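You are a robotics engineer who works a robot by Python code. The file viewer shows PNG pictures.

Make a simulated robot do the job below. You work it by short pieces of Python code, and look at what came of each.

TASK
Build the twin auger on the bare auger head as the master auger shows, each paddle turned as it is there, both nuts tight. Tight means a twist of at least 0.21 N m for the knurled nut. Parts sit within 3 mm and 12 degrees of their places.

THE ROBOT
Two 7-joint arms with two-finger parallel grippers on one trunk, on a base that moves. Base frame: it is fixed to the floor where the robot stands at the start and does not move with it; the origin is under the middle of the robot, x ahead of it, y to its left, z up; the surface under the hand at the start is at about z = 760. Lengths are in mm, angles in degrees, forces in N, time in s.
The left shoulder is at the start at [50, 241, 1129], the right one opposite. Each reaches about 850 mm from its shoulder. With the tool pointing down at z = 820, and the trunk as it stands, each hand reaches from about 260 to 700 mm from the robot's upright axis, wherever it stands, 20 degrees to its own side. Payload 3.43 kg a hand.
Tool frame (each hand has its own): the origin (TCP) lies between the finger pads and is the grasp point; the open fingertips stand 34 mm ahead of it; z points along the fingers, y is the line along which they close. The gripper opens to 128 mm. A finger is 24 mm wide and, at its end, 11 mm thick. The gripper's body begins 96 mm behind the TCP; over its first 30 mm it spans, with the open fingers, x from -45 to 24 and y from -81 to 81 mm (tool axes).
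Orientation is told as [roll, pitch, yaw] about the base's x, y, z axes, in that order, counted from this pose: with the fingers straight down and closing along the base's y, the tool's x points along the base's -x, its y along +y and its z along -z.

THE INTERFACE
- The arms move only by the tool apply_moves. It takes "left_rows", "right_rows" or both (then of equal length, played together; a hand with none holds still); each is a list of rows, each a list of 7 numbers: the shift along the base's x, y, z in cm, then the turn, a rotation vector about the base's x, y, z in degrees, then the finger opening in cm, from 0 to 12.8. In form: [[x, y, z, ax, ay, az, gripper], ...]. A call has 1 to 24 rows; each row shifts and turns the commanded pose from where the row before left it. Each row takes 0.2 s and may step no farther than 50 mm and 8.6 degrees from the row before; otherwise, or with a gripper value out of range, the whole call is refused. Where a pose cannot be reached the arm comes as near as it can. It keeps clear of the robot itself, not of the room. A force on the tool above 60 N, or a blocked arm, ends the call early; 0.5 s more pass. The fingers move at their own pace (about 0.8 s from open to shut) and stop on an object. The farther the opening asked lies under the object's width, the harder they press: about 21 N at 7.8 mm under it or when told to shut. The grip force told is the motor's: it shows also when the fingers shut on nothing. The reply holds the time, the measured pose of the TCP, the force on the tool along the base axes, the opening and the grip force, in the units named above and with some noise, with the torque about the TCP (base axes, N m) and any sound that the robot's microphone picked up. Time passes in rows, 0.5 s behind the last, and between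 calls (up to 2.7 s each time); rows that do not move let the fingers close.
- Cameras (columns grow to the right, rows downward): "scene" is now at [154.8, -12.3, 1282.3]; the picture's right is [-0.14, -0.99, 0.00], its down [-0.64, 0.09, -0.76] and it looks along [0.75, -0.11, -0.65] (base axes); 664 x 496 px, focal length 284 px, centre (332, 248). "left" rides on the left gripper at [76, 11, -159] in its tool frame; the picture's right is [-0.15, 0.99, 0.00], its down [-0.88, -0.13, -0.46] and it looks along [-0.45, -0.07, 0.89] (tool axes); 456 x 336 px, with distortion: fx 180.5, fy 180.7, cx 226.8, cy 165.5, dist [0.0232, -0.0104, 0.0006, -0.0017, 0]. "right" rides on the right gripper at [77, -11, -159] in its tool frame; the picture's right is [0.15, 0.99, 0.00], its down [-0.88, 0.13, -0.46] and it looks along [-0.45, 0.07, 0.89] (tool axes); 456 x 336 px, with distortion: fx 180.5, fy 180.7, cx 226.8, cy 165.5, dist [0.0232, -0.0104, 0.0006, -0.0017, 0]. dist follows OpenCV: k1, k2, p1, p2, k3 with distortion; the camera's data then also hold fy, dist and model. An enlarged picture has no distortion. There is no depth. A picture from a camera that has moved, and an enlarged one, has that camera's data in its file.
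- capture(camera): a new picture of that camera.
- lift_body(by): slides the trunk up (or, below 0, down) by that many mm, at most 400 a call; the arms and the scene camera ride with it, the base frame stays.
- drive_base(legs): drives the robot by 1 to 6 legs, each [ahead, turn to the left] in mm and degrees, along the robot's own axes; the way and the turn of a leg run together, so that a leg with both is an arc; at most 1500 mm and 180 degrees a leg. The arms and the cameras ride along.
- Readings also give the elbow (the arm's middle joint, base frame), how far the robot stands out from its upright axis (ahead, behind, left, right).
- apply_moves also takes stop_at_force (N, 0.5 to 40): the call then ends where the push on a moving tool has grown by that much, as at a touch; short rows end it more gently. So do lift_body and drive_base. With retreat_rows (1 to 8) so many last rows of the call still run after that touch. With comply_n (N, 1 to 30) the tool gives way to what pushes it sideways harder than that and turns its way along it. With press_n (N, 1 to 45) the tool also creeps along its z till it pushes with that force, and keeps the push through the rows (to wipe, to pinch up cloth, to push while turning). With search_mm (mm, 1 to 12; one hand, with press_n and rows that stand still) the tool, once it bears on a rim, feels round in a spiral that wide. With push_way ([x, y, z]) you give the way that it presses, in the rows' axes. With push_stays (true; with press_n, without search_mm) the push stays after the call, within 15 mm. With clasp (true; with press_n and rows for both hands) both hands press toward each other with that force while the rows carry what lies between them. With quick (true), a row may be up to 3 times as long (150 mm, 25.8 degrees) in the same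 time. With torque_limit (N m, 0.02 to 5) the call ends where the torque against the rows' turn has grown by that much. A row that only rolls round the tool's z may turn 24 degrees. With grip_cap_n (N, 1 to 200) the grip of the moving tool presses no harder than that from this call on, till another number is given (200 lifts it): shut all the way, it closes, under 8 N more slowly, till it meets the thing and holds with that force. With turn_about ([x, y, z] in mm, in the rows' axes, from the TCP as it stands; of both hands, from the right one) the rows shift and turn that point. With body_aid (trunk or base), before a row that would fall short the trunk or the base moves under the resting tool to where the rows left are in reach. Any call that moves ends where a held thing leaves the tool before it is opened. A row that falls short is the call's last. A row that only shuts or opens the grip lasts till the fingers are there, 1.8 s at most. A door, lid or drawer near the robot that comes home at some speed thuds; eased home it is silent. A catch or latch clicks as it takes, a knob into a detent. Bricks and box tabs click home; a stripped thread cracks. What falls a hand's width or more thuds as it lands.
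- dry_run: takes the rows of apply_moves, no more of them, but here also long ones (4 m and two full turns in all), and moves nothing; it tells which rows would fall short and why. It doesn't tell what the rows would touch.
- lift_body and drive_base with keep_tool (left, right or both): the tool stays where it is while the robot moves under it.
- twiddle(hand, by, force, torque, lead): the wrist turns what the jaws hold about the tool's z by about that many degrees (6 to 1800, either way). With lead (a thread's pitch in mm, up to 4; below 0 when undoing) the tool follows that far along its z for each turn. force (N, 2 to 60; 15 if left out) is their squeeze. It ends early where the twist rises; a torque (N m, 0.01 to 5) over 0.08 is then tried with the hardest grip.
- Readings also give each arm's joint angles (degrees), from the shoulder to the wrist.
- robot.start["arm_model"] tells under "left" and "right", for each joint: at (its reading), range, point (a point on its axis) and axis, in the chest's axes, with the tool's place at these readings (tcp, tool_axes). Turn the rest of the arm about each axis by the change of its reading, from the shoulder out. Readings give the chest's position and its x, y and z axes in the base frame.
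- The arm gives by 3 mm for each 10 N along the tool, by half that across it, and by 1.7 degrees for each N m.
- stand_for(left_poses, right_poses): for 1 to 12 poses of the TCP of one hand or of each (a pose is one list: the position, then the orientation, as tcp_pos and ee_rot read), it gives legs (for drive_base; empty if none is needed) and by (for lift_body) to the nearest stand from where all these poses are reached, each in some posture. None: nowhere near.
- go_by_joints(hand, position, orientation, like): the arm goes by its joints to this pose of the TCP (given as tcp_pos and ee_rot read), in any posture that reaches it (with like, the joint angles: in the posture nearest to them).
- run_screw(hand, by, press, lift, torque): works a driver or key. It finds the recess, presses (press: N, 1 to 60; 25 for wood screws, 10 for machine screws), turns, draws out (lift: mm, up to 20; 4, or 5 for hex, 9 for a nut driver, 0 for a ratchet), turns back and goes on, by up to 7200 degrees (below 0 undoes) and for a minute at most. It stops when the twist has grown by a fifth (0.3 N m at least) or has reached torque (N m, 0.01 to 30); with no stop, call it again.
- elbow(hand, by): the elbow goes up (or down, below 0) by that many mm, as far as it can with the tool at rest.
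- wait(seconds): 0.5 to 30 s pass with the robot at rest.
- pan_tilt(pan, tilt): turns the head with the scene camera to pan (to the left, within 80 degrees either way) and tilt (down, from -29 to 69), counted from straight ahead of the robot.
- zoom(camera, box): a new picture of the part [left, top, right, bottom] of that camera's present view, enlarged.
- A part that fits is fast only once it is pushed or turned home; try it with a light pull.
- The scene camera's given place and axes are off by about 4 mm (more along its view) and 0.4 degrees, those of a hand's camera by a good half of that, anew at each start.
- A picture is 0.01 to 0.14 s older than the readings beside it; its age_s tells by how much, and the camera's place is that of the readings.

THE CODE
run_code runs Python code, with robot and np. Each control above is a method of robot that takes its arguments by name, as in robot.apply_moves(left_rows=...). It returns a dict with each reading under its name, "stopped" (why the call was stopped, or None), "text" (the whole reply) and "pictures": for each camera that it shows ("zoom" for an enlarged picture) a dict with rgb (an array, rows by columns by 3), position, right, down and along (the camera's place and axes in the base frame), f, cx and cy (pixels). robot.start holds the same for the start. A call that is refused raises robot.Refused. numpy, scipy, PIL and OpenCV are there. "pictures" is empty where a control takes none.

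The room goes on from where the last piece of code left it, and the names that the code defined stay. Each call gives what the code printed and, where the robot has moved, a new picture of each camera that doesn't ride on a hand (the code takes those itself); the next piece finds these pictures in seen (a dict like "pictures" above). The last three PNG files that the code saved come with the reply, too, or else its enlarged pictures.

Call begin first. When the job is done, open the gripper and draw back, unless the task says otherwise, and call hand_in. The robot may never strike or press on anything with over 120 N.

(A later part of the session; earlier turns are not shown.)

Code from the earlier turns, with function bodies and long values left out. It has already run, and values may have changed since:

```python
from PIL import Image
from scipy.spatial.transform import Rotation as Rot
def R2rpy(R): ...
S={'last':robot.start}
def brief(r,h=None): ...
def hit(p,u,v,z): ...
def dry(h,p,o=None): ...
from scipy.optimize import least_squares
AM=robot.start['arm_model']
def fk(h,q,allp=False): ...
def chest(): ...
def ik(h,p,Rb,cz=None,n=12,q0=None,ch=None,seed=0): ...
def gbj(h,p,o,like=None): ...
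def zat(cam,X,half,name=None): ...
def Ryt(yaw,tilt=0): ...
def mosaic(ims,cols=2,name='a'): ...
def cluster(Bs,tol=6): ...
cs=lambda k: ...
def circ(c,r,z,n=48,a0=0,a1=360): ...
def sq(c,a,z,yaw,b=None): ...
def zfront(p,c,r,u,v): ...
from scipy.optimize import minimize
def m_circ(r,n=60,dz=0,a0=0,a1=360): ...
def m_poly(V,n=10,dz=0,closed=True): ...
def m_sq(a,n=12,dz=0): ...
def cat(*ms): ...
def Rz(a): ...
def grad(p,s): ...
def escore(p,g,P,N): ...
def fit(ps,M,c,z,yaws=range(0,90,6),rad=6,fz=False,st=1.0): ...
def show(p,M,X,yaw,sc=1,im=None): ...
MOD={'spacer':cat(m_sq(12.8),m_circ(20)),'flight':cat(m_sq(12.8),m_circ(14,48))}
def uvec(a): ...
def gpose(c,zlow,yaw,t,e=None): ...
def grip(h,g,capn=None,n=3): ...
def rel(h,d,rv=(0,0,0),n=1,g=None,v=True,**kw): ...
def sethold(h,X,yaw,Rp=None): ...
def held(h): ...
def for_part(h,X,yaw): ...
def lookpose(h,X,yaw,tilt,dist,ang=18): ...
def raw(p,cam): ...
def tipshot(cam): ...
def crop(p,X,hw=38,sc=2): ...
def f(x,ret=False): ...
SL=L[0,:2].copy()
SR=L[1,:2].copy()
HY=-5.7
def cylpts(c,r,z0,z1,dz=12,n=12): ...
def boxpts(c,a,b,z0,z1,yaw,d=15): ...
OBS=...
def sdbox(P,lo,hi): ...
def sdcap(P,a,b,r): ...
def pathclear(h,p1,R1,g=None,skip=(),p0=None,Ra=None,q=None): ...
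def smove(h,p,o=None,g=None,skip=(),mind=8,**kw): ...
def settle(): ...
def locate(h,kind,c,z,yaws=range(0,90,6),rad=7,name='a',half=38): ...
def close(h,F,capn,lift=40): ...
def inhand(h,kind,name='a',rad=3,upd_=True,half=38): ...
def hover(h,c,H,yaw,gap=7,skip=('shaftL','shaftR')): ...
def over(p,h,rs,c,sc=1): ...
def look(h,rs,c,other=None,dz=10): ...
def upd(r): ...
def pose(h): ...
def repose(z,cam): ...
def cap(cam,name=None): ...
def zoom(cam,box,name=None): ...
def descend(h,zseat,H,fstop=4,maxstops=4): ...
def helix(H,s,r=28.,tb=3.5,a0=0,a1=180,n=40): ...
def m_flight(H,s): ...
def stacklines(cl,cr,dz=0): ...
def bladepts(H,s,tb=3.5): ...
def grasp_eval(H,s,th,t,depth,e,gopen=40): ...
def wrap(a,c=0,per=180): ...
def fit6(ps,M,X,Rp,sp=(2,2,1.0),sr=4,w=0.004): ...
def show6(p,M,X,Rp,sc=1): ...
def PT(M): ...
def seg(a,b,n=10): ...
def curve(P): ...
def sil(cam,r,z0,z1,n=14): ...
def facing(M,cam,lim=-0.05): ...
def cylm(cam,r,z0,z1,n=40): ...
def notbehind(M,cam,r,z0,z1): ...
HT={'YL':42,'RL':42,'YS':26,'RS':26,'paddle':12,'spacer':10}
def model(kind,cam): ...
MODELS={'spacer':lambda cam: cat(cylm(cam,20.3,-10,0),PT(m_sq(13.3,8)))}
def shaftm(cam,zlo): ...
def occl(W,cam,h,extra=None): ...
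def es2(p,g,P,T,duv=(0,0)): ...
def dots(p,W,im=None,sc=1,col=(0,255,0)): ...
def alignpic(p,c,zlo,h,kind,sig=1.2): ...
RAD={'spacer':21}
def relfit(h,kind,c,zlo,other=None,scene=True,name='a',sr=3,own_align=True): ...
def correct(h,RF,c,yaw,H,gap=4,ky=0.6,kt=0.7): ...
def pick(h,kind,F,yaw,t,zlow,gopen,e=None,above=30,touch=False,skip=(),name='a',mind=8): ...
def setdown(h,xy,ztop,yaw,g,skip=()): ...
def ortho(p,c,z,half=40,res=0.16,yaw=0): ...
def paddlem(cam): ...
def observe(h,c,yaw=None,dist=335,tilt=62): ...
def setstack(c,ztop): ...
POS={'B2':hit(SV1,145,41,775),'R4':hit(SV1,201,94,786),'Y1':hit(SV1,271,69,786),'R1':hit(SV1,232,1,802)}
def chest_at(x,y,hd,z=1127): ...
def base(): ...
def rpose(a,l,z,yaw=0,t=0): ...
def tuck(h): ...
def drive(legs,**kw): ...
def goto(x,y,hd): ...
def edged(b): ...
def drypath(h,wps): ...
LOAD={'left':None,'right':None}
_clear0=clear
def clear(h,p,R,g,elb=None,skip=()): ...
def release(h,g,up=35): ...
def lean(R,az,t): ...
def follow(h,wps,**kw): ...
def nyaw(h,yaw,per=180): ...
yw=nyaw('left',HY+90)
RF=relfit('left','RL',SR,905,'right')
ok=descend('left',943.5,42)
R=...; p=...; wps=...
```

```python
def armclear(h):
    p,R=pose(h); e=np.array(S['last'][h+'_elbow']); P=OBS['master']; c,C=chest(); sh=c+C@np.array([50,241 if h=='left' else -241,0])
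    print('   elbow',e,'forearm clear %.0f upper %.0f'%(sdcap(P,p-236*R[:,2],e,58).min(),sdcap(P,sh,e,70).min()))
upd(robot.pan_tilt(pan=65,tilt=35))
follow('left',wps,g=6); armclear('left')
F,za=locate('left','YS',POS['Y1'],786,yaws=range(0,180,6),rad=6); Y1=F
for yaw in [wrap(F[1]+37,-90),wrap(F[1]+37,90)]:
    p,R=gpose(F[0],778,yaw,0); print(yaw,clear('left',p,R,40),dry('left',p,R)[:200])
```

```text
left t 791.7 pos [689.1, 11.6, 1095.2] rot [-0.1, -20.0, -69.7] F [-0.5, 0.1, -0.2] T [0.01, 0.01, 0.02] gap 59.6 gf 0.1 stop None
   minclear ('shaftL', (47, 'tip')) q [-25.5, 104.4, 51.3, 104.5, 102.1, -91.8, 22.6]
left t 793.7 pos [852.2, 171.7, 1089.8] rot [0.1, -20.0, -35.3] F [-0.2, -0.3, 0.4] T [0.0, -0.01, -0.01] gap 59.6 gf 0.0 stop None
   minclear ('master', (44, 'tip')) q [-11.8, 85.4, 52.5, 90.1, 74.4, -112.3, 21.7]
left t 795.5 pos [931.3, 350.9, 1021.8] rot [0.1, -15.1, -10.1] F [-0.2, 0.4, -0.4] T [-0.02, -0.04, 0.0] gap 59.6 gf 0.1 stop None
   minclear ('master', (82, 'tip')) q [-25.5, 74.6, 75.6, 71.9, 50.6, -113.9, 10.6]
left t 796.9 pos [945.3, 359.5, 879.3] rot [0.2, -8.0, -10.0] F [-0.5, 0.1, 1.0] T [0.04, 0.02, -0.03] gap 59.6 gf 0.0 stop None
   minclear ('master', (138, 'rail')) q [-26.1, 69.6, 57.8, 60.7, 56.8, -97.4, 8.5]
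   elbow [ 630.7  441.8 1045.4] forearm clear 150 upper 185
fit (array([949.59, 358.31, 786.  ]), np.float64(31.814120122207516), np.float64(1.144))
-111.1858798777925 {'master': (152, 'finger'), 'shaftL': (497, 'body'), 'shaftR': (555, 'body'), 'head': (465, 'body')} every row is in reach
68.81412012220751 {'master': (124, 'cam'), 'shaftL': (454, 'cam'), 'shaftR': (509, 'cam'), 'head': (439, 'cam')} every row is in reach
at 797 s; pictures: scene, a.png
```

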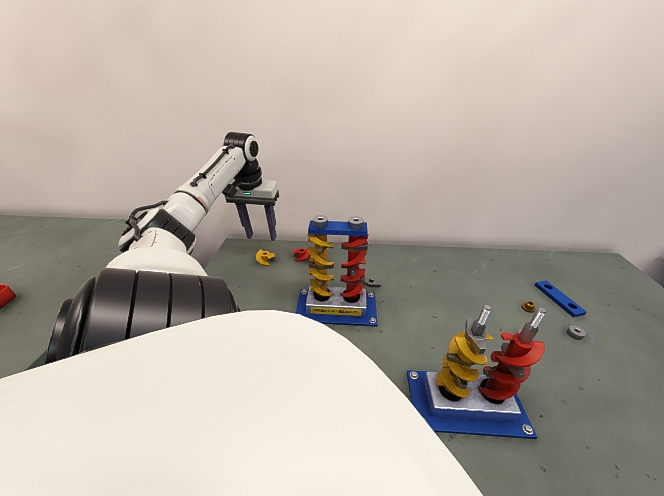

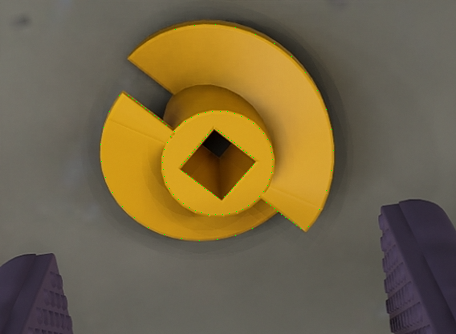

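```python
smove('left',[948,358,870],Ryt(-70,0))
Y1=pick('left','YS',Y1,wrap(Y1[1]+37,-90),0,786-8,3.8); armclear('left')
close('left',Y1,14,lift=70); LOAD['left']=(29,26)
inhand('left','YS',name='b')
Rv=pose('left')[1]; yw=HY+90
pe_,Re_=for_part('left',[*SL,1059],yw)
wps=[([900,340,1040],lean(Rv,0,10)),([850,170,1105],lean(Rz(15)@Rv,-20,22)),([690,10,1105],lean(Rz(35)@Rv,-45,22)),(pe_+[10,0,8],Re_)]
print(R2rpy(Re_),drypath('left',wps+[for_part('left',[*SL,982],yw)]))
```

```text
left t 799.5 pos [948.9, 358.0, 868.4] rot [-0.2, 0.1, -70.4] F [-1.1, 0.3, -0.4] T [-0.02, 0.0, 0.0] gap 59.6 gf 0.0 stop None
   minclear ('master', (139, 'rail')) q [-25.9, 82.5, 37.0, 42.7, 77.4, -92.7, -55.1]
left t 801.2 pos [951.3, 357.2, 850.6] rot [0.0, 0.0, -111.0] F [-0.1, 0.3, -0.6] T [0.03, 0.02, 0.02] gap 37.3 gf 0.0 stop None
   minclear ('master', (137, 'forearm')) q [-33.9, 84.0, 37.4, 41.9, 84.3, -88.5, -95.9]
  refit [0.91 0.39 0.  ] 0.5998824076692522 1.038
left t 805.5 pos [950.3, 358.6, 810.7] rot [0.2, 0.1, -111.3] F [1.0, 1.0, 0.0] T [0.01, -0.02, -0.05] gap 37.3 gf 0.0 stop None
  zlow 777.0
   elbow [ 661.3  412.3 1106.4] forearm clear 138 upper 168
left t 807.4 pos [950.5, 358.4, 811.0] rot [0.2, 0.1, -111.3] F [0.9, 0.6, 0.7] T [0.0, 0.0, -0.04] gap 26.0 gf 12.2 stop None
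left t 810.1 pos [949.9, 360.4, 880.2] rot [0.2, 0.0, -111.3] F [-0.6, 0.4, -0.8] T [0.02, -0.01, 0.01] gap 26.0 gf 11.9 stop None
inhand shift (base) [-0.66  0.42  0.  ] tool [ 0.16 -0.77 -0.  ] dyaw -0.41725971008400364 score 1.037
[  0.21   0.02 -58.74] every row is in reach
at 811 s; pictures: scene, b.png
```

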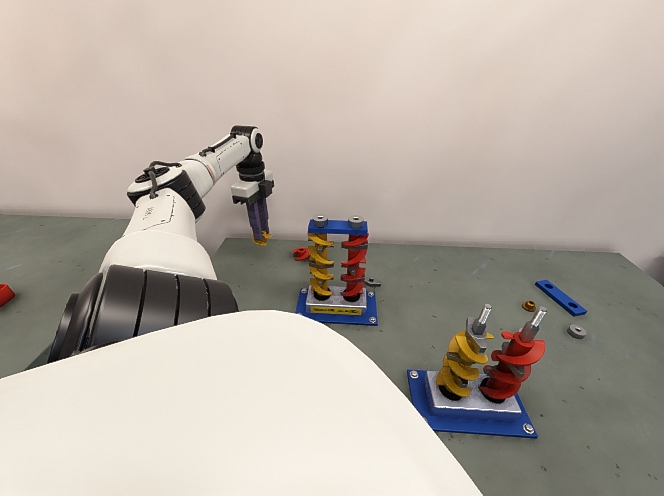

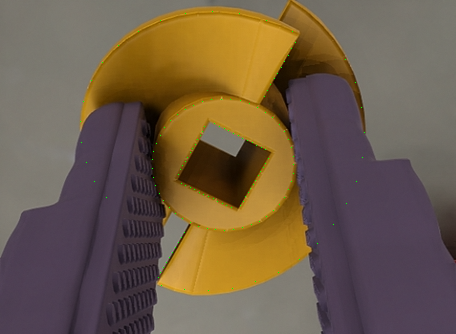

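```python
follow('left',wps)
hover('left',SL,26,yw); print(S['last']['left_joint angles'])
upd(robot.pan_tilt(pan=22,tilt=38))
observe('right',SL,yaw=32,tilt=60)
RF=relfit('left','YS',SL,959,'right')
```

```text
left t 812.2 pos [900.7, 340.4, 1039.8] rot [9.5, 3.5, -110.7] F [0.0, 0.0, -0.2] T [-0.04, -0.06, 0.0] gap 26.0 gf 11.8 stop None
   minclear ('master', (144, 'forearm')) q [-57.3, 76.8, 95.9, 75.1, 64.6, -115.0, -81.6]
left t 813.9 pos [850.4, 171.0, 1106.0] rot [21.4, -4.7, -97.0] F [0.2, -0.2, -0.4] T [0.0, -0.01, -0.01] gap 26.0 gf 11.8 stop None
   minclear ('master', (82, 'load')) q [-51.0, 88.1, 88.6, 93.1, 73.1, -111.9, -36.9]
left t 815.9 pos [690.7, 10.8, 1104.8] rot [12.2, -18.9, -78.3] F [-0.1, -0.2, 0.0] T [0.0, -0.02, -0.01] gap 26.0 gf 12.2 stop None
   minclear ('master', (33, 'load')) q [-44.3, 105.8, 74.7, 107.9, 92.0, -100.8, 21.3]
left t 817.6 pos [518.5, -39.3, 1091.1] rot [0.6, 0.0, -58.5] F [0.1, 0.0, 0.6] T [-0.02, 0.06, 0.04] gap 26.0 gf 12.4 stop None
   minclear ('shaftL', (33, 'load')) q [-45.0, 132.7, 67.8, 101.2, 120.7, -97.2, 57.9]
left t 818.2 pos [508.0, -40.9, 1084.0] rot [0.0, 0.2, -59.1] F [0.3, 0.0, -0.2] T [0.01, -0.02, 0.02] gap 26.0 gf 11.8 stop None
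   minclear ('shaftL', (25, 'load')) q [-45.4, 133.1, 67.8, 102.7, 121.2, -95.6, 59.0]
held [ 507.07  -40.61 1042.35] err [ 0.15 -0.27] [-0.26  0.05 84.48]
[-46.2, 132.6, 66.5, 105.0, 119.7, -93.3, 60.3]
right t 822.7 pos [371.9, -111.2, 1073.2] rot [-0.2, -60.1, 32.0] F [0.1, 0.2, 0.3] T [-0.01, -0.02, 0.0] gap 127.7 gf 0.0 stop None
   minclear ('shaftR', (86, 'tip')) q [73.6, 25.6, -57.0, 98.8, 108.8, -64.8, -32.1]
   left shift None 0 177
   right shift (np.float64(1.05), np.float64(0.9)) 94 135
   scene shift (np.float64(0.15), np.float64(0.3)) 62 166
  dx [ 0.03 -0.36  0.16  0.78 -0.09  1.15] score 0.806 | top err [ 0.25 -0.5 ] bottom err [ 0.4  -0.16] gap 8.3 rpy [-0.29 -0.76 85.63]
at 823 s; pictures: scene, a.png
```

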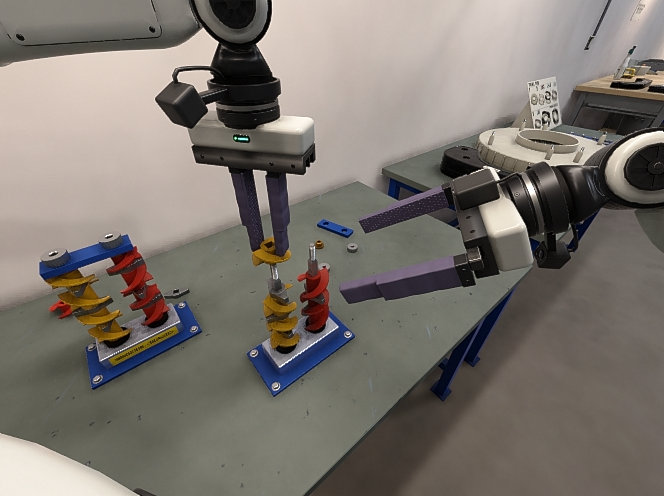

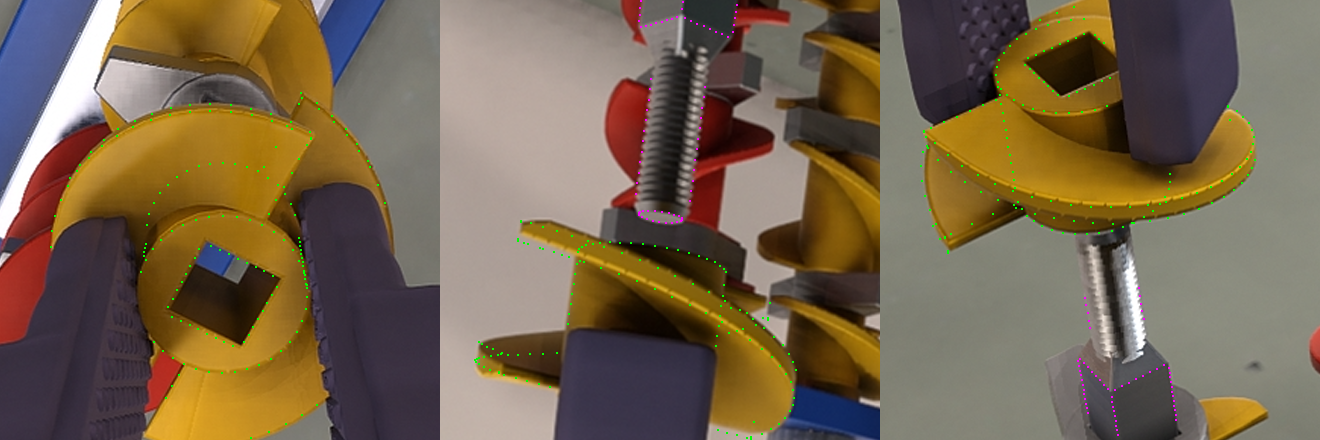

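```python
correct('left',RF,SL,yw,26,kt=0.4)
ok=descend('left',981.8,26); print(ok,S['last']['left_joint angles'])
if ok:
    release('left',3.8)
    p,R=pose('left'); smove('left',p+[0,0,50],R,mind=3); setstack(SL,982)
    upd(robot.pan_tilt(pan=60,tilt=35))
    wps=[([690,10,1095],Ryt(-55,20)),([850,170,1090],Ryt(-35,20)),([945,270,1020],Ryt(-30,15)),([955,255,885],Ryt(-40,8))]
    print(drypath('left',wps))
    follow('left',wps,g=6); armclear('left')
    F,za=locate('left','RS',POS['R4'],786,yaws=range(0,180,6),rad=6); R4=F
    zb=zat('left',POS['B2'],38,'b')
    for yaw in [wrap(F[1]-217,-90),wrap(F[1]-217,90)]:
        p,R=gpose(F[0],778,yaw,0); print(yaw,clear('left',p,R,40),dry('left',p,R)[:200])
```

```text
top 1014.3 bottom 988.3 [506.34 -41.03] F [0.4, 0.0, 0.3] 
  top 989.3 bottom 963.3 [506.52 -40.09] F [0.5, 0.0, -0.3] 
  top 981.0 bottom 955.0 [506.22 -40.77] F [0.5, 0.0, 0.8] STOP
True [-51.2, 130.4, 63.5, 110.6, 113.9, -86.1, 61.7]
left t 832.2 pos [507.8, -39.7, 1005.8] rot [0.1, -0.2, -59.4] F [0.2, -0.1, 0.1] T [0.0, 0.02, -0.01] gap 38.2 gf 0.0 stop None
left t 834.0 pos [506.6, -41.0, 1041.7] rot [0.1, -0.2, -59.4] F [0.0, -0.8, 0.0] T [-0.01, -0.03, 0.0] gap 38.2 gf 0.0 stop None
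left t 834.8 pos [507.1, -40.4, 1090.9] rot [0.1, -0.2, -59.4] F [-0.5, 0.1, 0.0] T [0.0, 0.04, -0.01] gap 38.2 gf 0.0 stop None
   minclear ('shaftL', (11, 'tip')) q [-44.2, 133.1, 67.8, 102.5, 121.7, -96.2, 58.6]
every row is in reach
left t 837.9 pos [690.3, 11.3, 1094.4] rot [-0.2, -19.8, -55.2] F [-0.8, 0.2, 0.7] T [0.04, -0.02, 0.02] gap 59.8 gf 0.2 stop None
   minclear ('shaftL', (49, 'tip')) q [-34.7, 105.0, 61.7, 106.2, 97.1, -95.7, 39.9]
left t 839.9 pos [849.3, 169.4, 1090.7] rot [0.0, -20.2, -34.9] F [0.5, -0.1, 0.4] T [0.03, 0.0, -0.01] gap 59.8 gf 0.1 stop None
   minclear ('master', (45, 'tip')) q [-22.0, 85.7, 62.0, 90.7, 75.4, -111.4, 22.6]
left t 841.4 pos [946.0, 269.5, 1021.2] rot [0.1, -14.7, -30.0] F [-0.9, 0.6, 1.4] T [-0.02, 0.02, 0.01] gap 59.8 gf 0.0 stop None
   minclear ('master', (81, 'tip')) q [-22.0, 83.2, 59.2, 64.8, 65.8, -105.0, 0.2]
left t 842.7 pos [956.8, 255.2, 884.3] rot [0.2, -8.2, -39.9] F [-1.0, 0.4, 0.1] T [-0.04, 0.0, -0.01] gap 59.8 gf 0.1 stop None
   minclear ('master', (99, 'rail')) q [-30.1, 87.4, 31.5, 54.4, 88.6, -81.7, -10.1]
   elbow [ 660.6  406.9 1117.9] forearm clear 118 upper 169
fit (array([963.8 , 248.77, 786.  ]), np.float64(121.86870950543636), np.float64(1.088))
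-95.13129049456364 {'master': (110, 'rail'), 'shaftL': (430, 'body'), 'shaftR': (478, 'body'), 'head': (399, 'rail')} every row is in reach
84.86870950543636 {'master': (110, 'rail'), 'shaftL': (421, 'cam'), 'shaftR': (461, 'cam'), 'head': (399, 'rail')} every row is in reach
at 843 s; pictures: scene, a.png, b.png
```

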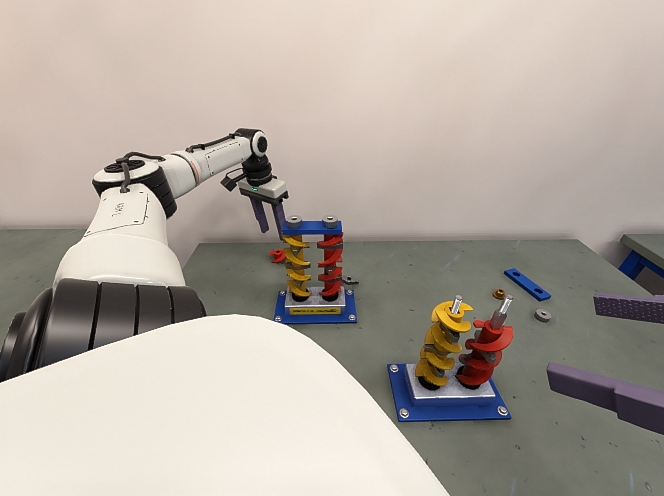

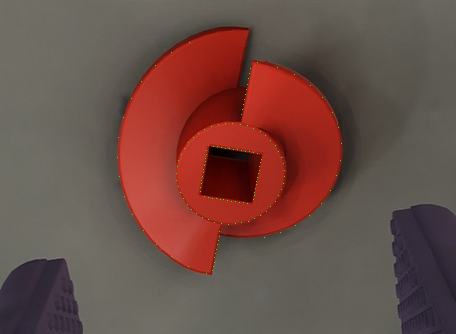

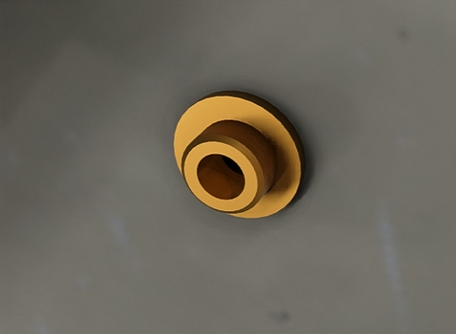

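```python
R4=pick('left','RS',R4,wrap(R4[1]-217,-90),0,786-8,3.8); armclear('left')
close('left',R4,14,lift=70); LOAD['left']=(29,26)
inhand('left','RS',name='b')
Rv=pose('left')[1]; yw=R4[1]
wps=[([930,250,1040],lean(Rv,0,12)),([850,120,1100],lean(Rv,-20,22)),([700,-80,1080],lean(Rv,-45,15)),for_part('left',[660,-110,900],yw)]
print(drypath('left',wps+[for_part('left',[660,-110,786],yw)]))
```

```text
left t 845.2 pos [963.3, 249.4, 849.6] rot [0.0, 0.3, -95.5] F [-0.3, -1.0, -0.3] T [0.0, -0.02, 0.0] gap 38.1 gf 0.1 stop None
   minclear ('master', (78, 'forearm')) q [-65.5, 106.3, 27.7, 34.2, 126.6, -75.4, -77.0]
Traceback (most recent call last):
  File "code94", line 2, in <module>
    R4=pick('left','RS',R4,wrap(R4[1]-217,-90),0,786-8,3.8); armclear('left')
  File "code51", line 5, in pick
    settle(); p,R=gpose(c,c[2]+6,yaw,t,e); move(h,p,R,step=10,v=False)
                                           ~~~~^^^^^^^^^^^^^^^^^^^^^^^
  File "code9", line 22, in move
    if not t.startswith('every row is in reach'): raise RuntimeError(t)
                                                  ^^^^^^^^^^^^^^^^^^^^^
RuntimeError: left hand would fall short: row 1 (row 1: joint 1 at its end (1 is at the shoulder); short by 7.0 mm and 0.0 degrees; another posture of the arm reaches the last pose; with body_aid the robot looks for a place from which the rows are in reach)
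at 846 s; pictures: scene
```

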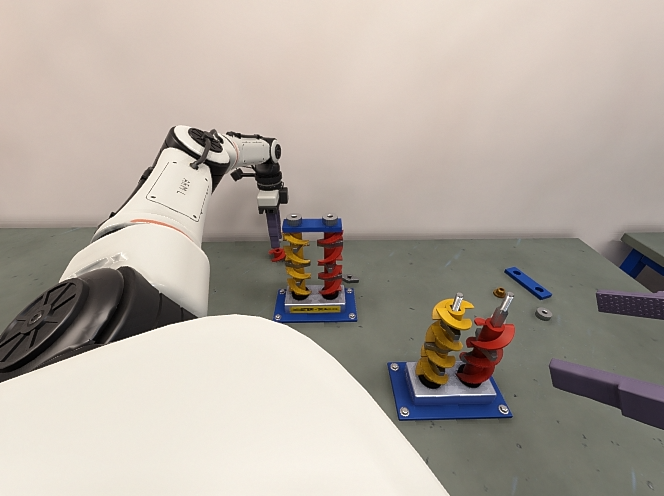

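```python
smove('left',[950,255,900],Ryt(-70,6))
smove('left',[925,270,1000],Ryt(-40,12))
q0=np.array(S['last']['left_joint angles']); p,R=pose('left'); c,C=chest()
def ikq(h,p,R,qlike,w=0.02):
    pl=C.T@(p-c); Rl=C.T@R; rg=np.array(AM[h]['range'])
    def f(q):
        a,b=fk(h,q); return np.r_[a-pl,Rot.from_matrix(b@Rl.T).as_rotvec(degrees=True)*3,w*(q-qlike)]
    return least_squares(f,np.clip(qlike,rg[:,0]+1,rg[:,1]-1),bounds=(rg[:,0],rg[:,1])).x
for d in (100,120,140):
    q1=ikq('left',p,R,np.r_[q0[0]+d,90,q0[2]-d,q0[3:]])
    dev=[c+C@fk('left',q0+s*(q1-q0))[0]-p for s in np.linspace(0,1,9)]
    print(q0,q1,np.abs(dev).max(0))
```

```text
left t 846.9 pos [949.3, 254.0, 899.5] rot [-0.3, -6.1, -69.8] F [-0.1, -0.1, 0.0] T [0.0, 0.0, -0.01] gap 38.1 gf 0.1 stop None
   minclear ('master', (78, 'forearm')) q [-29.4, 92.5, 25.0, 48.8, 98.8, -83.9, -43.6]
left t 848.4 pos [925.8, 270.0, 1000.2] rot [0.1, -12.0, -40.0] F [0.5, 0.8, -0.4] T [0.02, 0.03, 0.02] gap 38.1 gf 0.0 stop None
   minclear ('master', (95, 'rail')) q [-9.7, 78.2, 52.2, 68.3, 61.7, -110.6, -9.6]
[  -9.7   78.2   52.2   68.3   61.7 -110.6   -9.6] [ 86.23  99.43 -66.44  68.38  84.13 -96.59  -5.1 ] [ 5.43 65.38 44.69]
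[  -9.7   78.2   52.2   68.3   61.7 -110.6   -9.6] [106.03  98.52 -81.19  68.39  79.32 -99.85  -5.58] [ 7.39 64.38 55.53]
[  -9.7   78.2   52.2   68.3   61.7 -110.6   -9.6] [ 127.07   98.48  -97.34   68.39   74.58 -102.96   -6.31] [ 9.51 61.67 68.24]
at 848 s; pictures: scene
```

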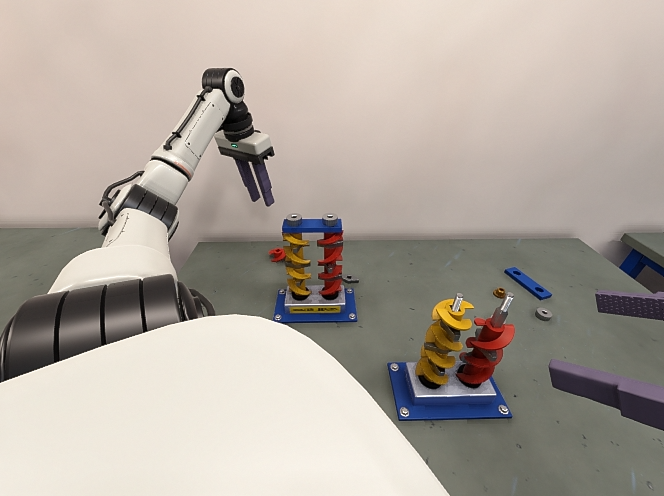

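```python
print(S['last']['left_elbow'])
r=upd(robot.elbow(hand='left',by=50)); print(r['left_joint angles'],r['left_elbow'],r['stopped'])
q0=np.array(S['last']['left_joint angles']); p,R=pose('left'); c,C=chest()
def jpath(h,q0,q1):
    out=[]
    for s in np.linspace(0,1,11):
        a,b,P=fk(h,q0+s*(q1-q0),True); out.append((c+C@a,min(v[0] for v in clear(h,c+C@a,C@b,60,c+C@P[3]).values())))
    return np.ptp([o[0] for o in out],axis=0),min(o[1] for o in out)
for d in (90,110,130):
    q1=ikq('left',p,R,np.r_[q0[0]+d,90,q0[2]-d,q0[3:]]); print(q1,jpath('left',q0,q1))
```

```text
[652.3, 410.6, 1078.7]
[-54.5, 81.3, 83.0, 68.5, 75.3, -101.9, -6.3] [649.0, 438.4, 1113.9] None
[ 46.69 105.77 -44.29  68.49  99.92 -85.16  -5.65] (array([12.74, 98.88, 24.03]), 90)
[ 58.24 103.08 -49.57  68.5   94.07 -89.18  -5.15] (array([11.25, 90.57, 27.99]), 92)
[ 74.49 100.68 -59.33  68.51  88.01 -93.4   -5.08] (array([10.22, 82.76, 34.51]), 94)
at 850 s; pictures: scene
```

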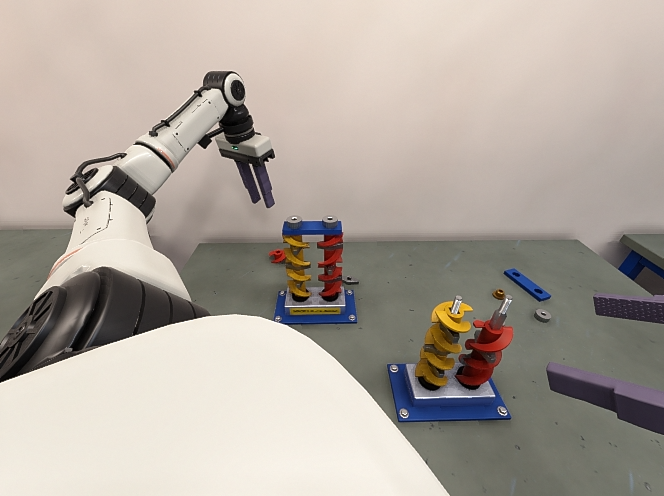

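```python
r=gbj('left',p,R,like=q1); armclear('left')
smove('left',[955,255,890],Ryt(-70,5)); armclear('left')
R4=pick('left','RS',R4,wrap(R4[1]-217,-90),0,786-8,3.8); armclear('left')
close('left',R4,14,lift=70); LOAD['left']=(29,26)
inhand('left','RS',name='b')
Rv=pose('left')[1]; yw=R4[1]
wps=[([930,250,1040],lean(Rv,0,12)),([850,120,1100],lean(Rv,-20,22)),([700,-80,1080],lean(Rv,-45,15)),for_part('left',[660,-110,900],yw)]
print(drypath('left',wps+[for_part('left',[660,-110,786],yw)]))
```

```text
left t 854.9 pos [927.2, 270.0, 1001.5] rot [-0.1, -12.0, -40.2] F [0.2, -0.2, -0.9] T [-0.03, 0.0, 0.01] gap 38.1 gf 0.1 stop None
[-65.1, 80.4, 88.1, 69.1, 79.0, -97.7, -5.7] [644.0, 446.0, 1134.2]
   elbow [ 644.   446.  1134.2] forearm clear 182 upper 212
left t 856.3 pos [956.4, 253.7, 889.1] rot [0.0, -4.8, -70.3] F [-0.3, -0.8, -0.2] T [0.03, -0.01, 0.0] gap 38.1 gf 0.0 stop None
   minclear ('master', (97, 'rail')) q [-67.7, 93.9, 59.8, 45.3, 100.1, -81.9, -45.4]
   elbow [ 669.6  381.9 1147. ] forearm clear 124 upper 163
left t 857.5 pos [962.3, 249.4, 849.7] rot [0.2, 0.0, -94.8] F [-0.5, 0.2, 0.5] T [-0.01, -0.03, -0.01] gap 38.1 gf 0.1 stop None
   minclear ('master', (79, 'forearm')) q [-67.7, 105.5, 31.0, 34.4, 125.1, -74.9, -75.9]
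Traceback (most recent call last):
  File "code97", line 4, in <module>
    R4=pick('left','RS',R4,wrap(R4[1]-217,-90),0,786-8,3.8); armclear('left')
  File "code51", line 5, in pick
    settle(); p,R=gpose(c,c[2]+6,yaw,t,e); move(h,p,R,step=10,v=False)
                                           ~~~~^^^^^^^^^^^^^^^^^^^^^^^
  File "code9", line 22, in move
    if not t.startswith('every row is in reach'): raise RuntimeError(t)
                                                  ^^^^^^^^^^^^^^^^^^^^^
RuntimeError: left hand would fall short: row 1 (row 1: joint 1 at its end (1 is at the shoulder); short by 8.0 mm and 0.0 degrees; another posture of the arm reaches the last pose; with body_aid the robot looks for a place from which the rows are in reach)
at 858 s; pictures: scene
```

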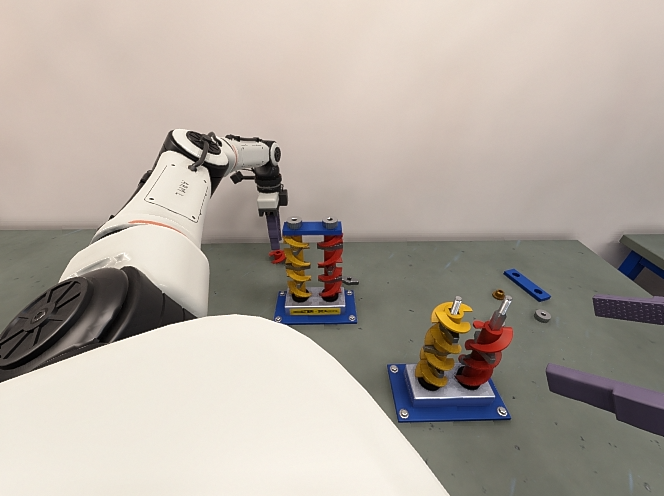

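```python
smove('left',[955,252,935],Ryt(-90,3))
r=upd(robot.lift_body(by=-60,keep_tool='both')); brief(r); print(r['left_joint angles'],r['chest position']); armclear('left')
r=upd(robot.elbow(hand='left',by=-20)); print(r['left_joint angles']); armclear('left')
yaw=wrap(R4[1]-217,-90)
print(drypath('left',[gpose(R4[0],816,yaw,0),gpose(R4[0],776,yaw,0)]))
```

```text
left t 859.2 pos [954.2, 252.9, 935.2] rot [0.1, -3.1, -90.3] F [0.0, -0.2, -0.3] T [0.01, -0.05, -0.01] gap 38.1 gf 0.0 stop None
   minclear ('master', (82, 'forearm')) q [-39.9, 100.5, 27.4, 40.8, 107.9, -86.5, -67.3]
left t 860.8 pos [954.5, 252.8, 935.4] rot [0.2, -3.2, -90.2] F [0.3, 0.0, 0.5] T [-0.01, 0.02, 0.01] gap 38.1 gf 0.0 stop None
right t 860.8 pos [372.1, -111.4, 1073.7] rot [-0.2, -60.1, 32.2] F [-0.1, -0.1, -0.1] T [0.0, 0.0, -0.03] gap 127.7 gf 0.2 stop None
[-34.9, 104.7, 27.9, 36.2, 106.3, -93.9, -68.9] [129.9, 247.1, 1077.8]
   elbow [ 671.   355.3 1136.8] forearm clear 123 upper 137
[-44.0, 101.9, 47.3, 36.1, 95.8, -97.3, -68.2]
   elbow [ 672.8  355.3 1126.5] forearm clear 118 upper 130
every row is in reach
at 862 s; pictures: scene
```

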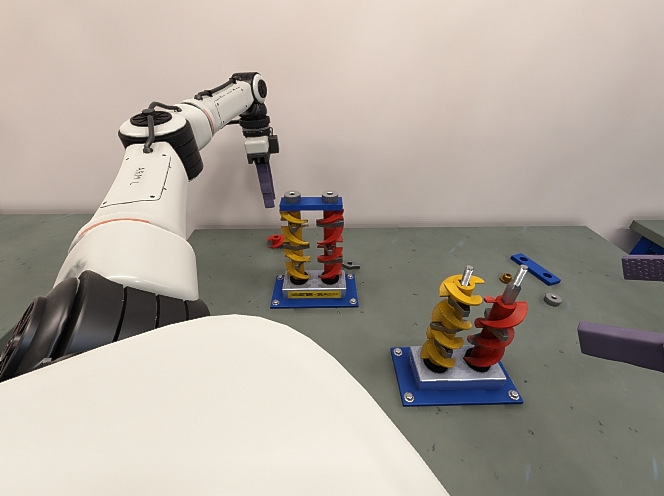

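```python
R4=pick('left','RS',R4,yaw,0,786-8,3.8); armclear('left'); print(S['last']['left_joint angles'])
close('left',R4,14,lift=70); LOAD['left']=(29,26)
inhand('left','RS',name='b')
Rv=pose('left')[1]; yw=R4[1]
wps=[([940,250,1030],lean(Rv,0,15)),([860,110,1095],lean(Rv,-20,28)),([720,-80,1070],lean(Rv,-45,22)),for_part('left',[660,-110,900],yw)]
print(drypath('left',wps+[for_part('left',[660,-110,786],yw)]))
```

```text
left t 862.8 pos [964.3, 248.4, 849.9] rot [0.0, 0.0, -95.3] F [-0.7, -0.6, 0.8] T [-0.03, -0.01, 0.0] gap 38.1 gf 0.2 stop None
   minclear ('master', (69, 'forearm')) q [-62.1, 104.3, 42.0, 33.1, 111.2, -84.5, -75.1]
  refit [ 0.37 -0.61  0.  ] -1.511961700938599 0.934
left t 866.9 pos [963.4, 249.1, 812.7] rot [0.1, 0.4, -94.7] F [0.3, 0.4, -0.1] T [0.02, 0.0, 0.01] gap 38.1 gf 0.0 stop None
  zlow 778.3
   elbow [ 678.9  327.7 1106.6] forearm clear 63 upper 96
[-67.2, 106.1, 31.1, 33.6, 124.5, -76.2, -76.0]
left t 868.8 pos [963.4, 249.3, 812.8] rot [0.0, 0.2, -94.9] F [0.7, -0.3, 0.4] T [-0.02, -0.01, -0.01] gap 26.0 gf 12.2 stop None
left t 871.4 pos [963.9, 249.1, 882.0] rot [0.0, 0.1, -94.8] F [-0.1, -0.3, -0.3] T [0.0, -0.01, 0.02] gap 26.0 gf 11.9 stop None
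inhand shift (base) [-0.35  0.5   0.  ] tool [ 0.47 -0.39  0.  ] dyaw 1.3287027140711558 score 0.897
every row is in reach
at 872 s; pictures: scene, b.png
```

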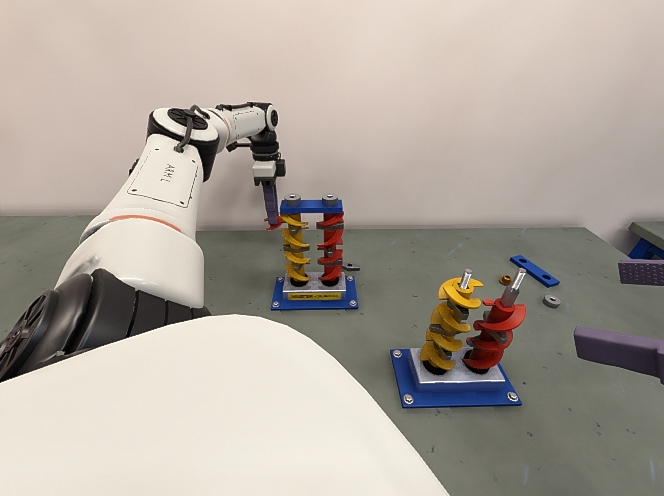

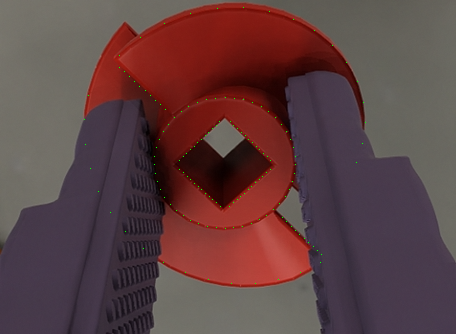

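```python
for p,R in wps:
    smove('left',p,R); armclear('left')
R4=setdown('left',(660,-110),786,yw,3.8); armclear('left'); print(R4,S['last']['left_joint angles'])
zat('scene',R4[0],50,'a');
```

```text
left t 873.4 pos [940.1, 249.9, 1029.2] rot [14.8, 1.6, -94.6] F [-0.1, 0.1, 0.0] T [0.0, 0.0, 0.0] gap 26.0 gf 12.2 stop None
   minclear ('master', (82, 'forearm')) q [6.6, 95.9, 20.4, 63.9, 72.9, -105.1, -58.9]
   elbow [ 660.8  403.3 1124.8] forearm clear 155 upper 169
left t 874.8 pos [860.3, 109.7, 1094.1] rot [26.8, -6.7, -96.5] F [-0.1, 0.0, -0.4] T [-0.02, 0.02, 0.01] gap 26.0 gf 12.3 stop None
   minclear ('master', (92, 'finger')) q [-0.5, 105.7, 25.0, 87.3, 84.5, -95.7, -29.5]
   elbow [ 650.6  396.4 1178.4] forearm clear 180 upper 196
left t 876.7 pos [719.6, -81.1, 1069.1] rot [17.5, -14.0, -97.0] F [0.4, -0.5, 0.0] T [-0.02, -0.02, 0.02] gap 26.0 gf 12.8 stop None
   minclear ('master', (70, 'finger')) q [-29.1, 130.5, 38.5, 86.3, 109.1, -77.7, -6.2]
   elbow [ 625.3  280.5 1254.6] forearm clear 209 upper 203
left t 879.0 pos [661.6, -108.0, 928.5] rot [0.1, 0.5, -96.3] F [-0.3, 0.1, 0.1] T [0.02, 0.0, 0.01] gap 26.0 gf 12.6 stop None
   minclear ('shaftL', (67, 'rail')) q [-52.5, 140.0, 41.1, 75.6, 123.2, -78.0, -9.9]
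   elbow [ 626.7  184.3 1218. ] forearm clear 146 upper 158
left t 880.2 pos [660.1, -109.1, 840.8] rot [0.1, 0.1, -96.2] F [-0.2, 0.6, -0.5] T [0.0, 0.0, -0.01] gap 26.0 gf 11.8 stop None
   minclear ('shaftR', (49, 'rail')) q [-60.8, 139.4, 39.4, 78.2, 119.9, -67.2, -8.0]
left t 884.4 pos [660.3, -110.0, 811.6] rot [0.1, 0.1, -96.2] F [-0.2, 0.1, -0.1] T [-0.01, 0.01, 0.0] gap 26.0 gf 11.7 stop stopped in row 6 (left hand): the force on the tool changed by as much as was asked; the commanded pose now lies on the row's line, as far along as the tool got
  set at [ 660.72 -110.25  786.17]
left t 885.7 pos [660.4, -110.0, 811.6] rot [0.1, 0.1, -96.2] F [0.1, 0.2, -0.2] T [0.03, -0.02, 0.02] gap 37.9 gf 0.1 stop None
left t 887.4 pos [660.3, -109.5, 845.6] rot [0.1, 0.1, -96.2] F [-0.1, 0.0, -0.2] T [0.0, 0.0, 0.01] gap 37.9 gf 0.0 stop None
   elbow [ 635.3  172.  1186.6] forearm clear 101 upper 127
(array([ 660.72, -110.25,  786.  ]), np.float64(120.34480870013883)) [-60.3, 139.3, 39.6, 78.2, 119.9, -67.9, -8.1]
at 887 s; pictures: scene, a.png
```

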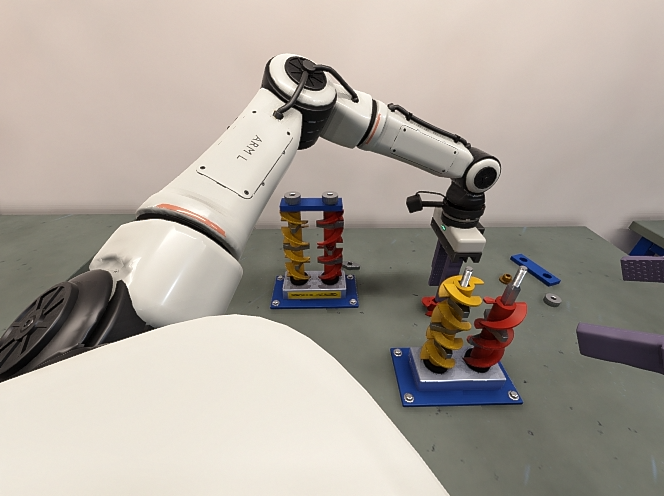

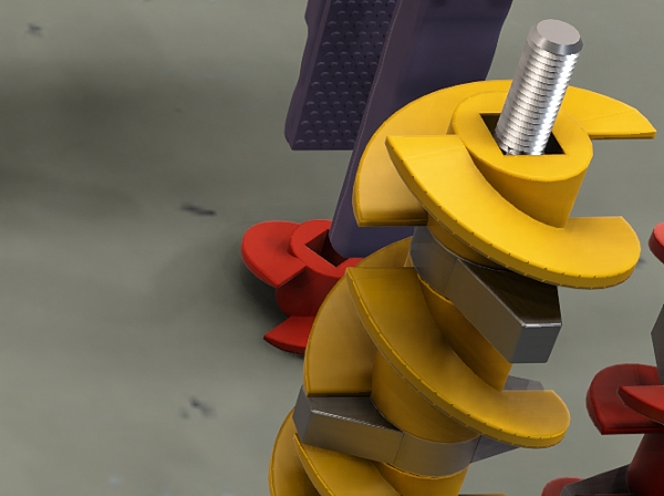

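```python
p,R=pose('left'); smove('left',p+[0,0,130],R)
b2=hit(zb,218,178,774); print(b2)
c,C=chest()
for t in (0,10,18):
    for yaw in (-150,-120,-90,-60,-30):
        p,R=gpose(b2,765,yaw,t,12 if t==0 else 8)
        q=ikq('left',p,R,np.array([-30,95,40,70,90,-85,yaw+40.]),w=np.array([.05,.01,.01,.01,.01,.01,.01])); e=c+C@fk('left',q,True)[2][3]
        print(t,yaw,q.round(0),e.round(0),clear('left',p,R,36)['master'],'fore %.0f'%sdcap(OBS['master'],p-236*R[:,2],e,58).min())
```

```text
left t 888.7 pos [660.8, -110.4, 975.6] rot [0.0, 0.0, -96.2] F [-0.3, 0.5, -0.8] T [0.0, 0.03, 0.01] gap 37.9 gf 0.1 stop None
   minclear ('shaftR', (48, 'rail')) q [-49.0, 141.1, 43.0, 72.3, 124.9, -84.1, -11.2]
[869.8  191.44 774.  ]
0 -150 [ -31.   88.   25.   74.   90.  -84. -100.] [ 662.  407. 1067.] (32, 'finger') fore 17
0 -120 [-31.  88.  25.  74.  90. -84. -70.] [ 662.  407. 1067.] (10, 'body') fore 17
0 -90 [-31.  88.  25.  74.  90. -84. -40.] [ 662.  407. 1067.] (10, 'rail') fore 17
0 -60 [-31.  88.  25.  74.  90. -84. -10.] [ 662.  407. 1067.] (12, 'rail') fore 17
0 -30 [-31.  88.  25.  74.  90. -84.  20.] [ 662.  407. 1067.] (20, 'cam') fore 17
10 -150 [ -33.   96.   14.   62.  113.  -80. -113.] [ 670.  384. 1101.] (35, 'tip') fore 44
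10 -120 [-30.  84.  30.  69.  95. -85. -78.] [ 657.  416. 1049.] (26, 'body') fore 41
10 -90 [-30.  76.  38.  77.  84. -87. -45.] [ 644.  433. 1018.] (10, 'rail') fore 33
10 -60 [-31.  73.  41.  83.  76. -87. -11.] [ 637.  440. 1003.] (0, 'rail') fore 18
10 -30 [-31.  73.  39.  87.  71. -87.  23.] [ 637.  440. 1004.] (14, 'wrist') fore 1
18 -150 [ -49.  106.    8.   48.  143.  -79. -128.] [ 677.  341. 1123.] (35, 'tip') fore 55
18 -120 [-30.  82.  30.  63. 102. -85. -86.] [ 655.  419. 1043.] (31, 'tip') fore 65
18 -90 [-30.  69.  45.  77.  83. -87. -50.] [628. 447. 989.] (14, 'rail') fore 54
18 -60 [-31.  63.  49.  89.  71. -86. -14.] [611. 458. 964.] (-3, 'rail') fore 25
18 -30 [-31.  63.  46.  96.  61. -87.  23.] [612. 457. 964.] (-10, 'wrist') fore -12
at 889 s; pictures: scene
```

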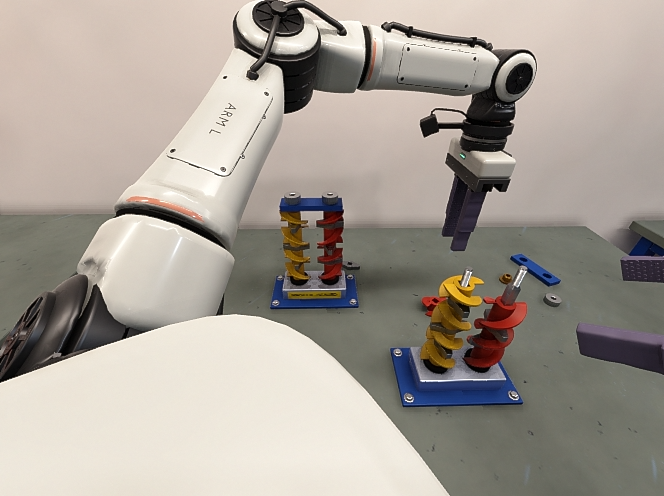

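```python
wps=[([730,-70,1080],Ryt(-80,20)),([880,120,1095],lean(Ryt(-100,0),-20,25)),([920,230,1030],lean(Ryt(-130,0),-20,12)),([885,205,900],Ryt(-140,10))]
print(drypath('left',wps))
for p,R in wps:
    smove('left',p,R,g=3.8); armclear('left')
settle(); za=zat('left',b2,38)
F=fit([za,zb],cat(m_circ(5.3,30),m_circ(8,30)),b2,774,yaws=[0],rad=3,fz=True); print(F)
mosaic([ortho(za,F[0],F[0][2],half=22,res=.1),ortho(za,F[0],764,half=22,res=.1)])
```

```text
every row is in reach
left t 889.9 pos [730.5, -68.1, 1078.5] rot [0.1, -19.8, -79.9] F [-0.1, -0.6, 0.1] T [0.03, -0.04, 0.03] gap 37.9 gf 0.0 stop None
   minclear ('shaftR', (91, 'finger')) q [-30.4, 125.5, 41.1, 77.3, 119.3, -81.0, -1.9]
   elbow [ 637.1  291.  1235.6] forearm clear 192 upper 188
left t 891.8 pos [878.9, 119.0, 1095.5] rot [24.6, -3.9, -100.9] F [-0.4, -0.2, -0.2] T [0.01, 0.02, 0.0] gap 37.9 gf 0.0 stop None
   minclear ('master', (73, 'finger')) q [-4.8, 107.4, 27.9, 79.3, 87.0, -96.2, -40.6]
   elbow [ 652.2  388.8 1176.7] forearm clear 178 upper 190
left t 893.2 pos [920.1, 229.7, 1027.8] rot [11.3, 3.8, -129.7] F [-0.4, 0.2, -0.4] T [0.02, -0.01, 0.02] gap 37.9 gf 0.0 stop None
   minclear ('master', (97, 'finger')) q [5.4, 96.2, 22.6, 64.3, 79.1, -106.6, -91.4]
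   elbow [ 657.3  406.7 1121. ] forearm clear 155 upper 171
left t 894.4 pos [885.2, 208.5, 900.5] rot [0.4, -9.6, -140.1] F [-0.4, -0.1, -0.5] T [-0.02, 0.01, 0.0] gap 37.9 gf 0.1 stop None
   minclear ('master', (64, 'body')) q [-9.2, 94.0, 13.7, 59.4, 100.7, -97.6, -101.9]
   elbow [ 661.5  396.5 1103.1] forearm clear 97 upper 153
(array([871.34, 194.33, 777.03]), np.float64(-7.9530186567717855), np.float64(1.204))
at 895 s; pictures: scene, a.png
```

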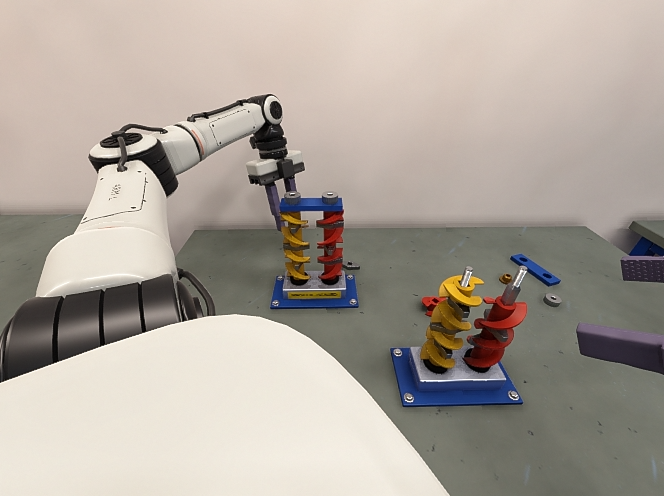

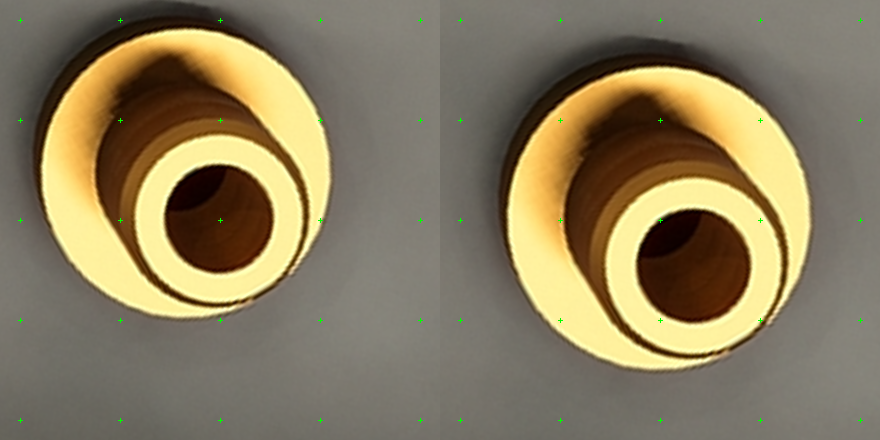

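```python
MOD['bush']=cat(m_circ(5.4,30),m_circ(8.4,36),m_circ(15,48,-12)); HT['bush']=16; RAD['bush']=15
def bushm(cam):
    ms=[cylm(cam,15,-16,-12,40),sil(cam,9.9,-12,-2,6),facing(PT(m_circ(9.9,30,-12)),cam),facing(PT(m_circ(9.9,30,-1.8)),cam)]
    if cam[2]>3: ms+=[PT(m_circ(5.4,24)),PT(m_circ(8.4,28))]
    if cam[2]<-20: ms+=[PT(m_circ(5.4,24,-16))]
    return notbehind(cat(*ms),cam,9.9,-16,-1.5)
MODELS['bush']=bushm
F=fit([za,zb],MOD['bush'],F[0],776,yaws=[0],rad=2,fz=True); print(F)
F=fit(za,MOD['bush'],F[0],776,yaws=[0],rad=2); print(F); B2=(F[0],0.)
B2=pick('left','bush',B2,-140,10,765.3,3.4,e=10,above=25); B2=(B2[0],0.); armclear('left'); print(S['last']['left_joint angles'])
close('left',B2,14,lift=70); LOAD['left']=(15,16)
inhand('left','bush',name='b'); sethold('left',held('left')[0],0.)
```

```text
(array([870.82, 193.92, 775.29]), np.float64(3.5449444522059608), np.float64(1.254))
(array([871.23, 194.25, 776.  ]), np.float64(0.7045704990792009), np.float64(1.897))
left t 895.7 pos [874.3, 197.7, 835.1] rot [-0.1, -10.0, -139.9] F [-0.7, -0.7, 0.8] T [0.01, -0.02, 0.0] gap 33.8 gf 0.1 stop None
   minclear ('master', (45, 'tip')) q [-12.2, 90.3, 9.5, 63.3, 101.3, -89.5, -100.2]
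  refit [-0.35 -0.47  0.  ] 5.509604301178317 1.638
left t 899.6 pos [873.5, 197.3, 801.0] rot [-0.1, -10.0, -140.0] F [-0.3, 0.0, 0.5] T [0.04, 0.01, 0.04] gap 33.8 gf 0.0 stop None
  zlow 766.0
   elbow [ 667.7  394.7 1093.5] forearm clear 48 upper 145
[-22.3, 94.0, 6.5, 62.7, 110.8, -79.8, -102.7]
left t 901.7 pos [873.5, 197.2, 801.2] rot [0.0, -10.0, -140.0] F [-0.4, 0.6, -0.1] T [0.01, 0.02, 0.03] gap 17.9 gf 12.3 stop None
left t 904.3 pos [874.9, 196.2, 871.4] rot [0.0, -10.0, -140.0] F [0.1, -0.3, -0.1] T [0.03, 0.0, -0.03] gap 17.9 gf 12.4 stop None
inhand shift (base) [-1.32 -0.16  0.  ] tool [-1.1  -0.72  0.2 ] dyaw 1.148062857910989 score 1.433
at 905 s; pictures: scene, b.png
```

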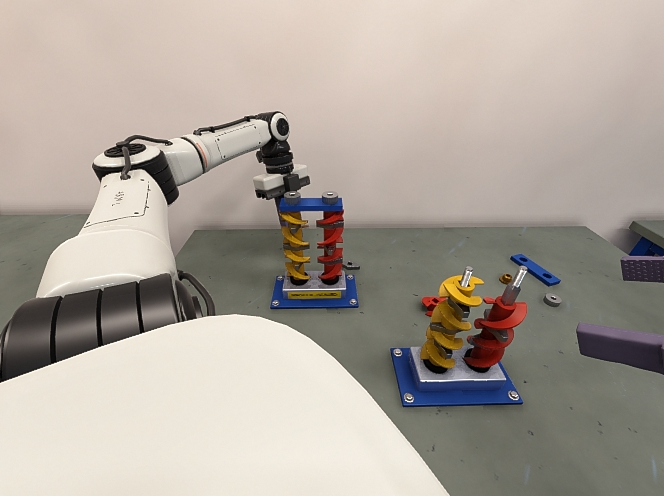

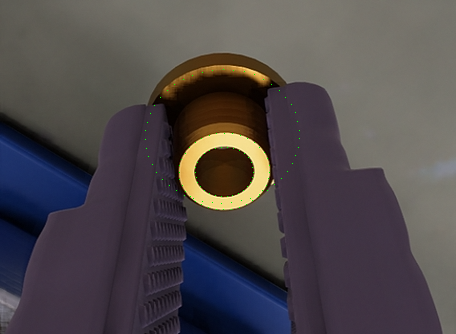

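```python
def inhand6(h,kind,name='a',sr=6,starts=(-8,0,8)):
    settle(); X,Rp=held(h); z=zat(h,X-[0,0,HT[kind]/2],38); p,R=pose(h)
    M=model(kind,Rp.T@(z['position']-X)); k=~occl(M[0]@Rp.T+X,z['position'],h); M=(M[0][k],M[1][k]); G_=[grad(z,s) for s in (2.5,1.5,1)]
    def T(x):
        Rq=Rot.from_rotvec(R[:,1]*x[3]+[0,0,x[4]],degrees=True).as_matrix()@Rp
        return X+x[:3],Rq
    def S_(x,g):
        Xq,Rq=T(x); return es2(z,g,M[0]@Rq.T+Xq,M[1]@Rq.T)-0.004*(x[:3]@x[:3]/1.5**2+(x[3]**2+x[4]**2)/sr**2)
    best=None
    for a in starts:
        x=np.array([0,0,0,a,0.])
        for g,st in zip(G_,(1,.5,.2)):
            o=minimize(lambda x:-S_(x,g),x,method='Nelder-Mead',options=dict(initial_simplex=np.vstack([x,x+np.diag([st]*3+[3*st]*2)]),xatol=.02,fatol=1e-5,maxfev=800)); x=o.x
        print('  ',a,x,round(-o.fun,3))
        if best is None or o.fun<best[0]: best=(o.fun,x)
    Xq,Rq=T(best[1]); q=crop(z,X-[0,0,HT[kind]/2],125,3); Image.fromarray(dots(q,M[0]@Rq.T+Xq)).save(name+'.png')
    return Xq,Rq
IH=inhand6('left','bush')
```

```text
-8 [-0.88 -0.64 -1.56 -3.56 -3.16] 1.481
   0 [-0.93 -0.69 -1.66 -3.51 -2.96] 1.482
   8 [2.16 1.47 4.12 3.23 1.01] 1.477
at 905 s; pictures: scene, a.png
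```

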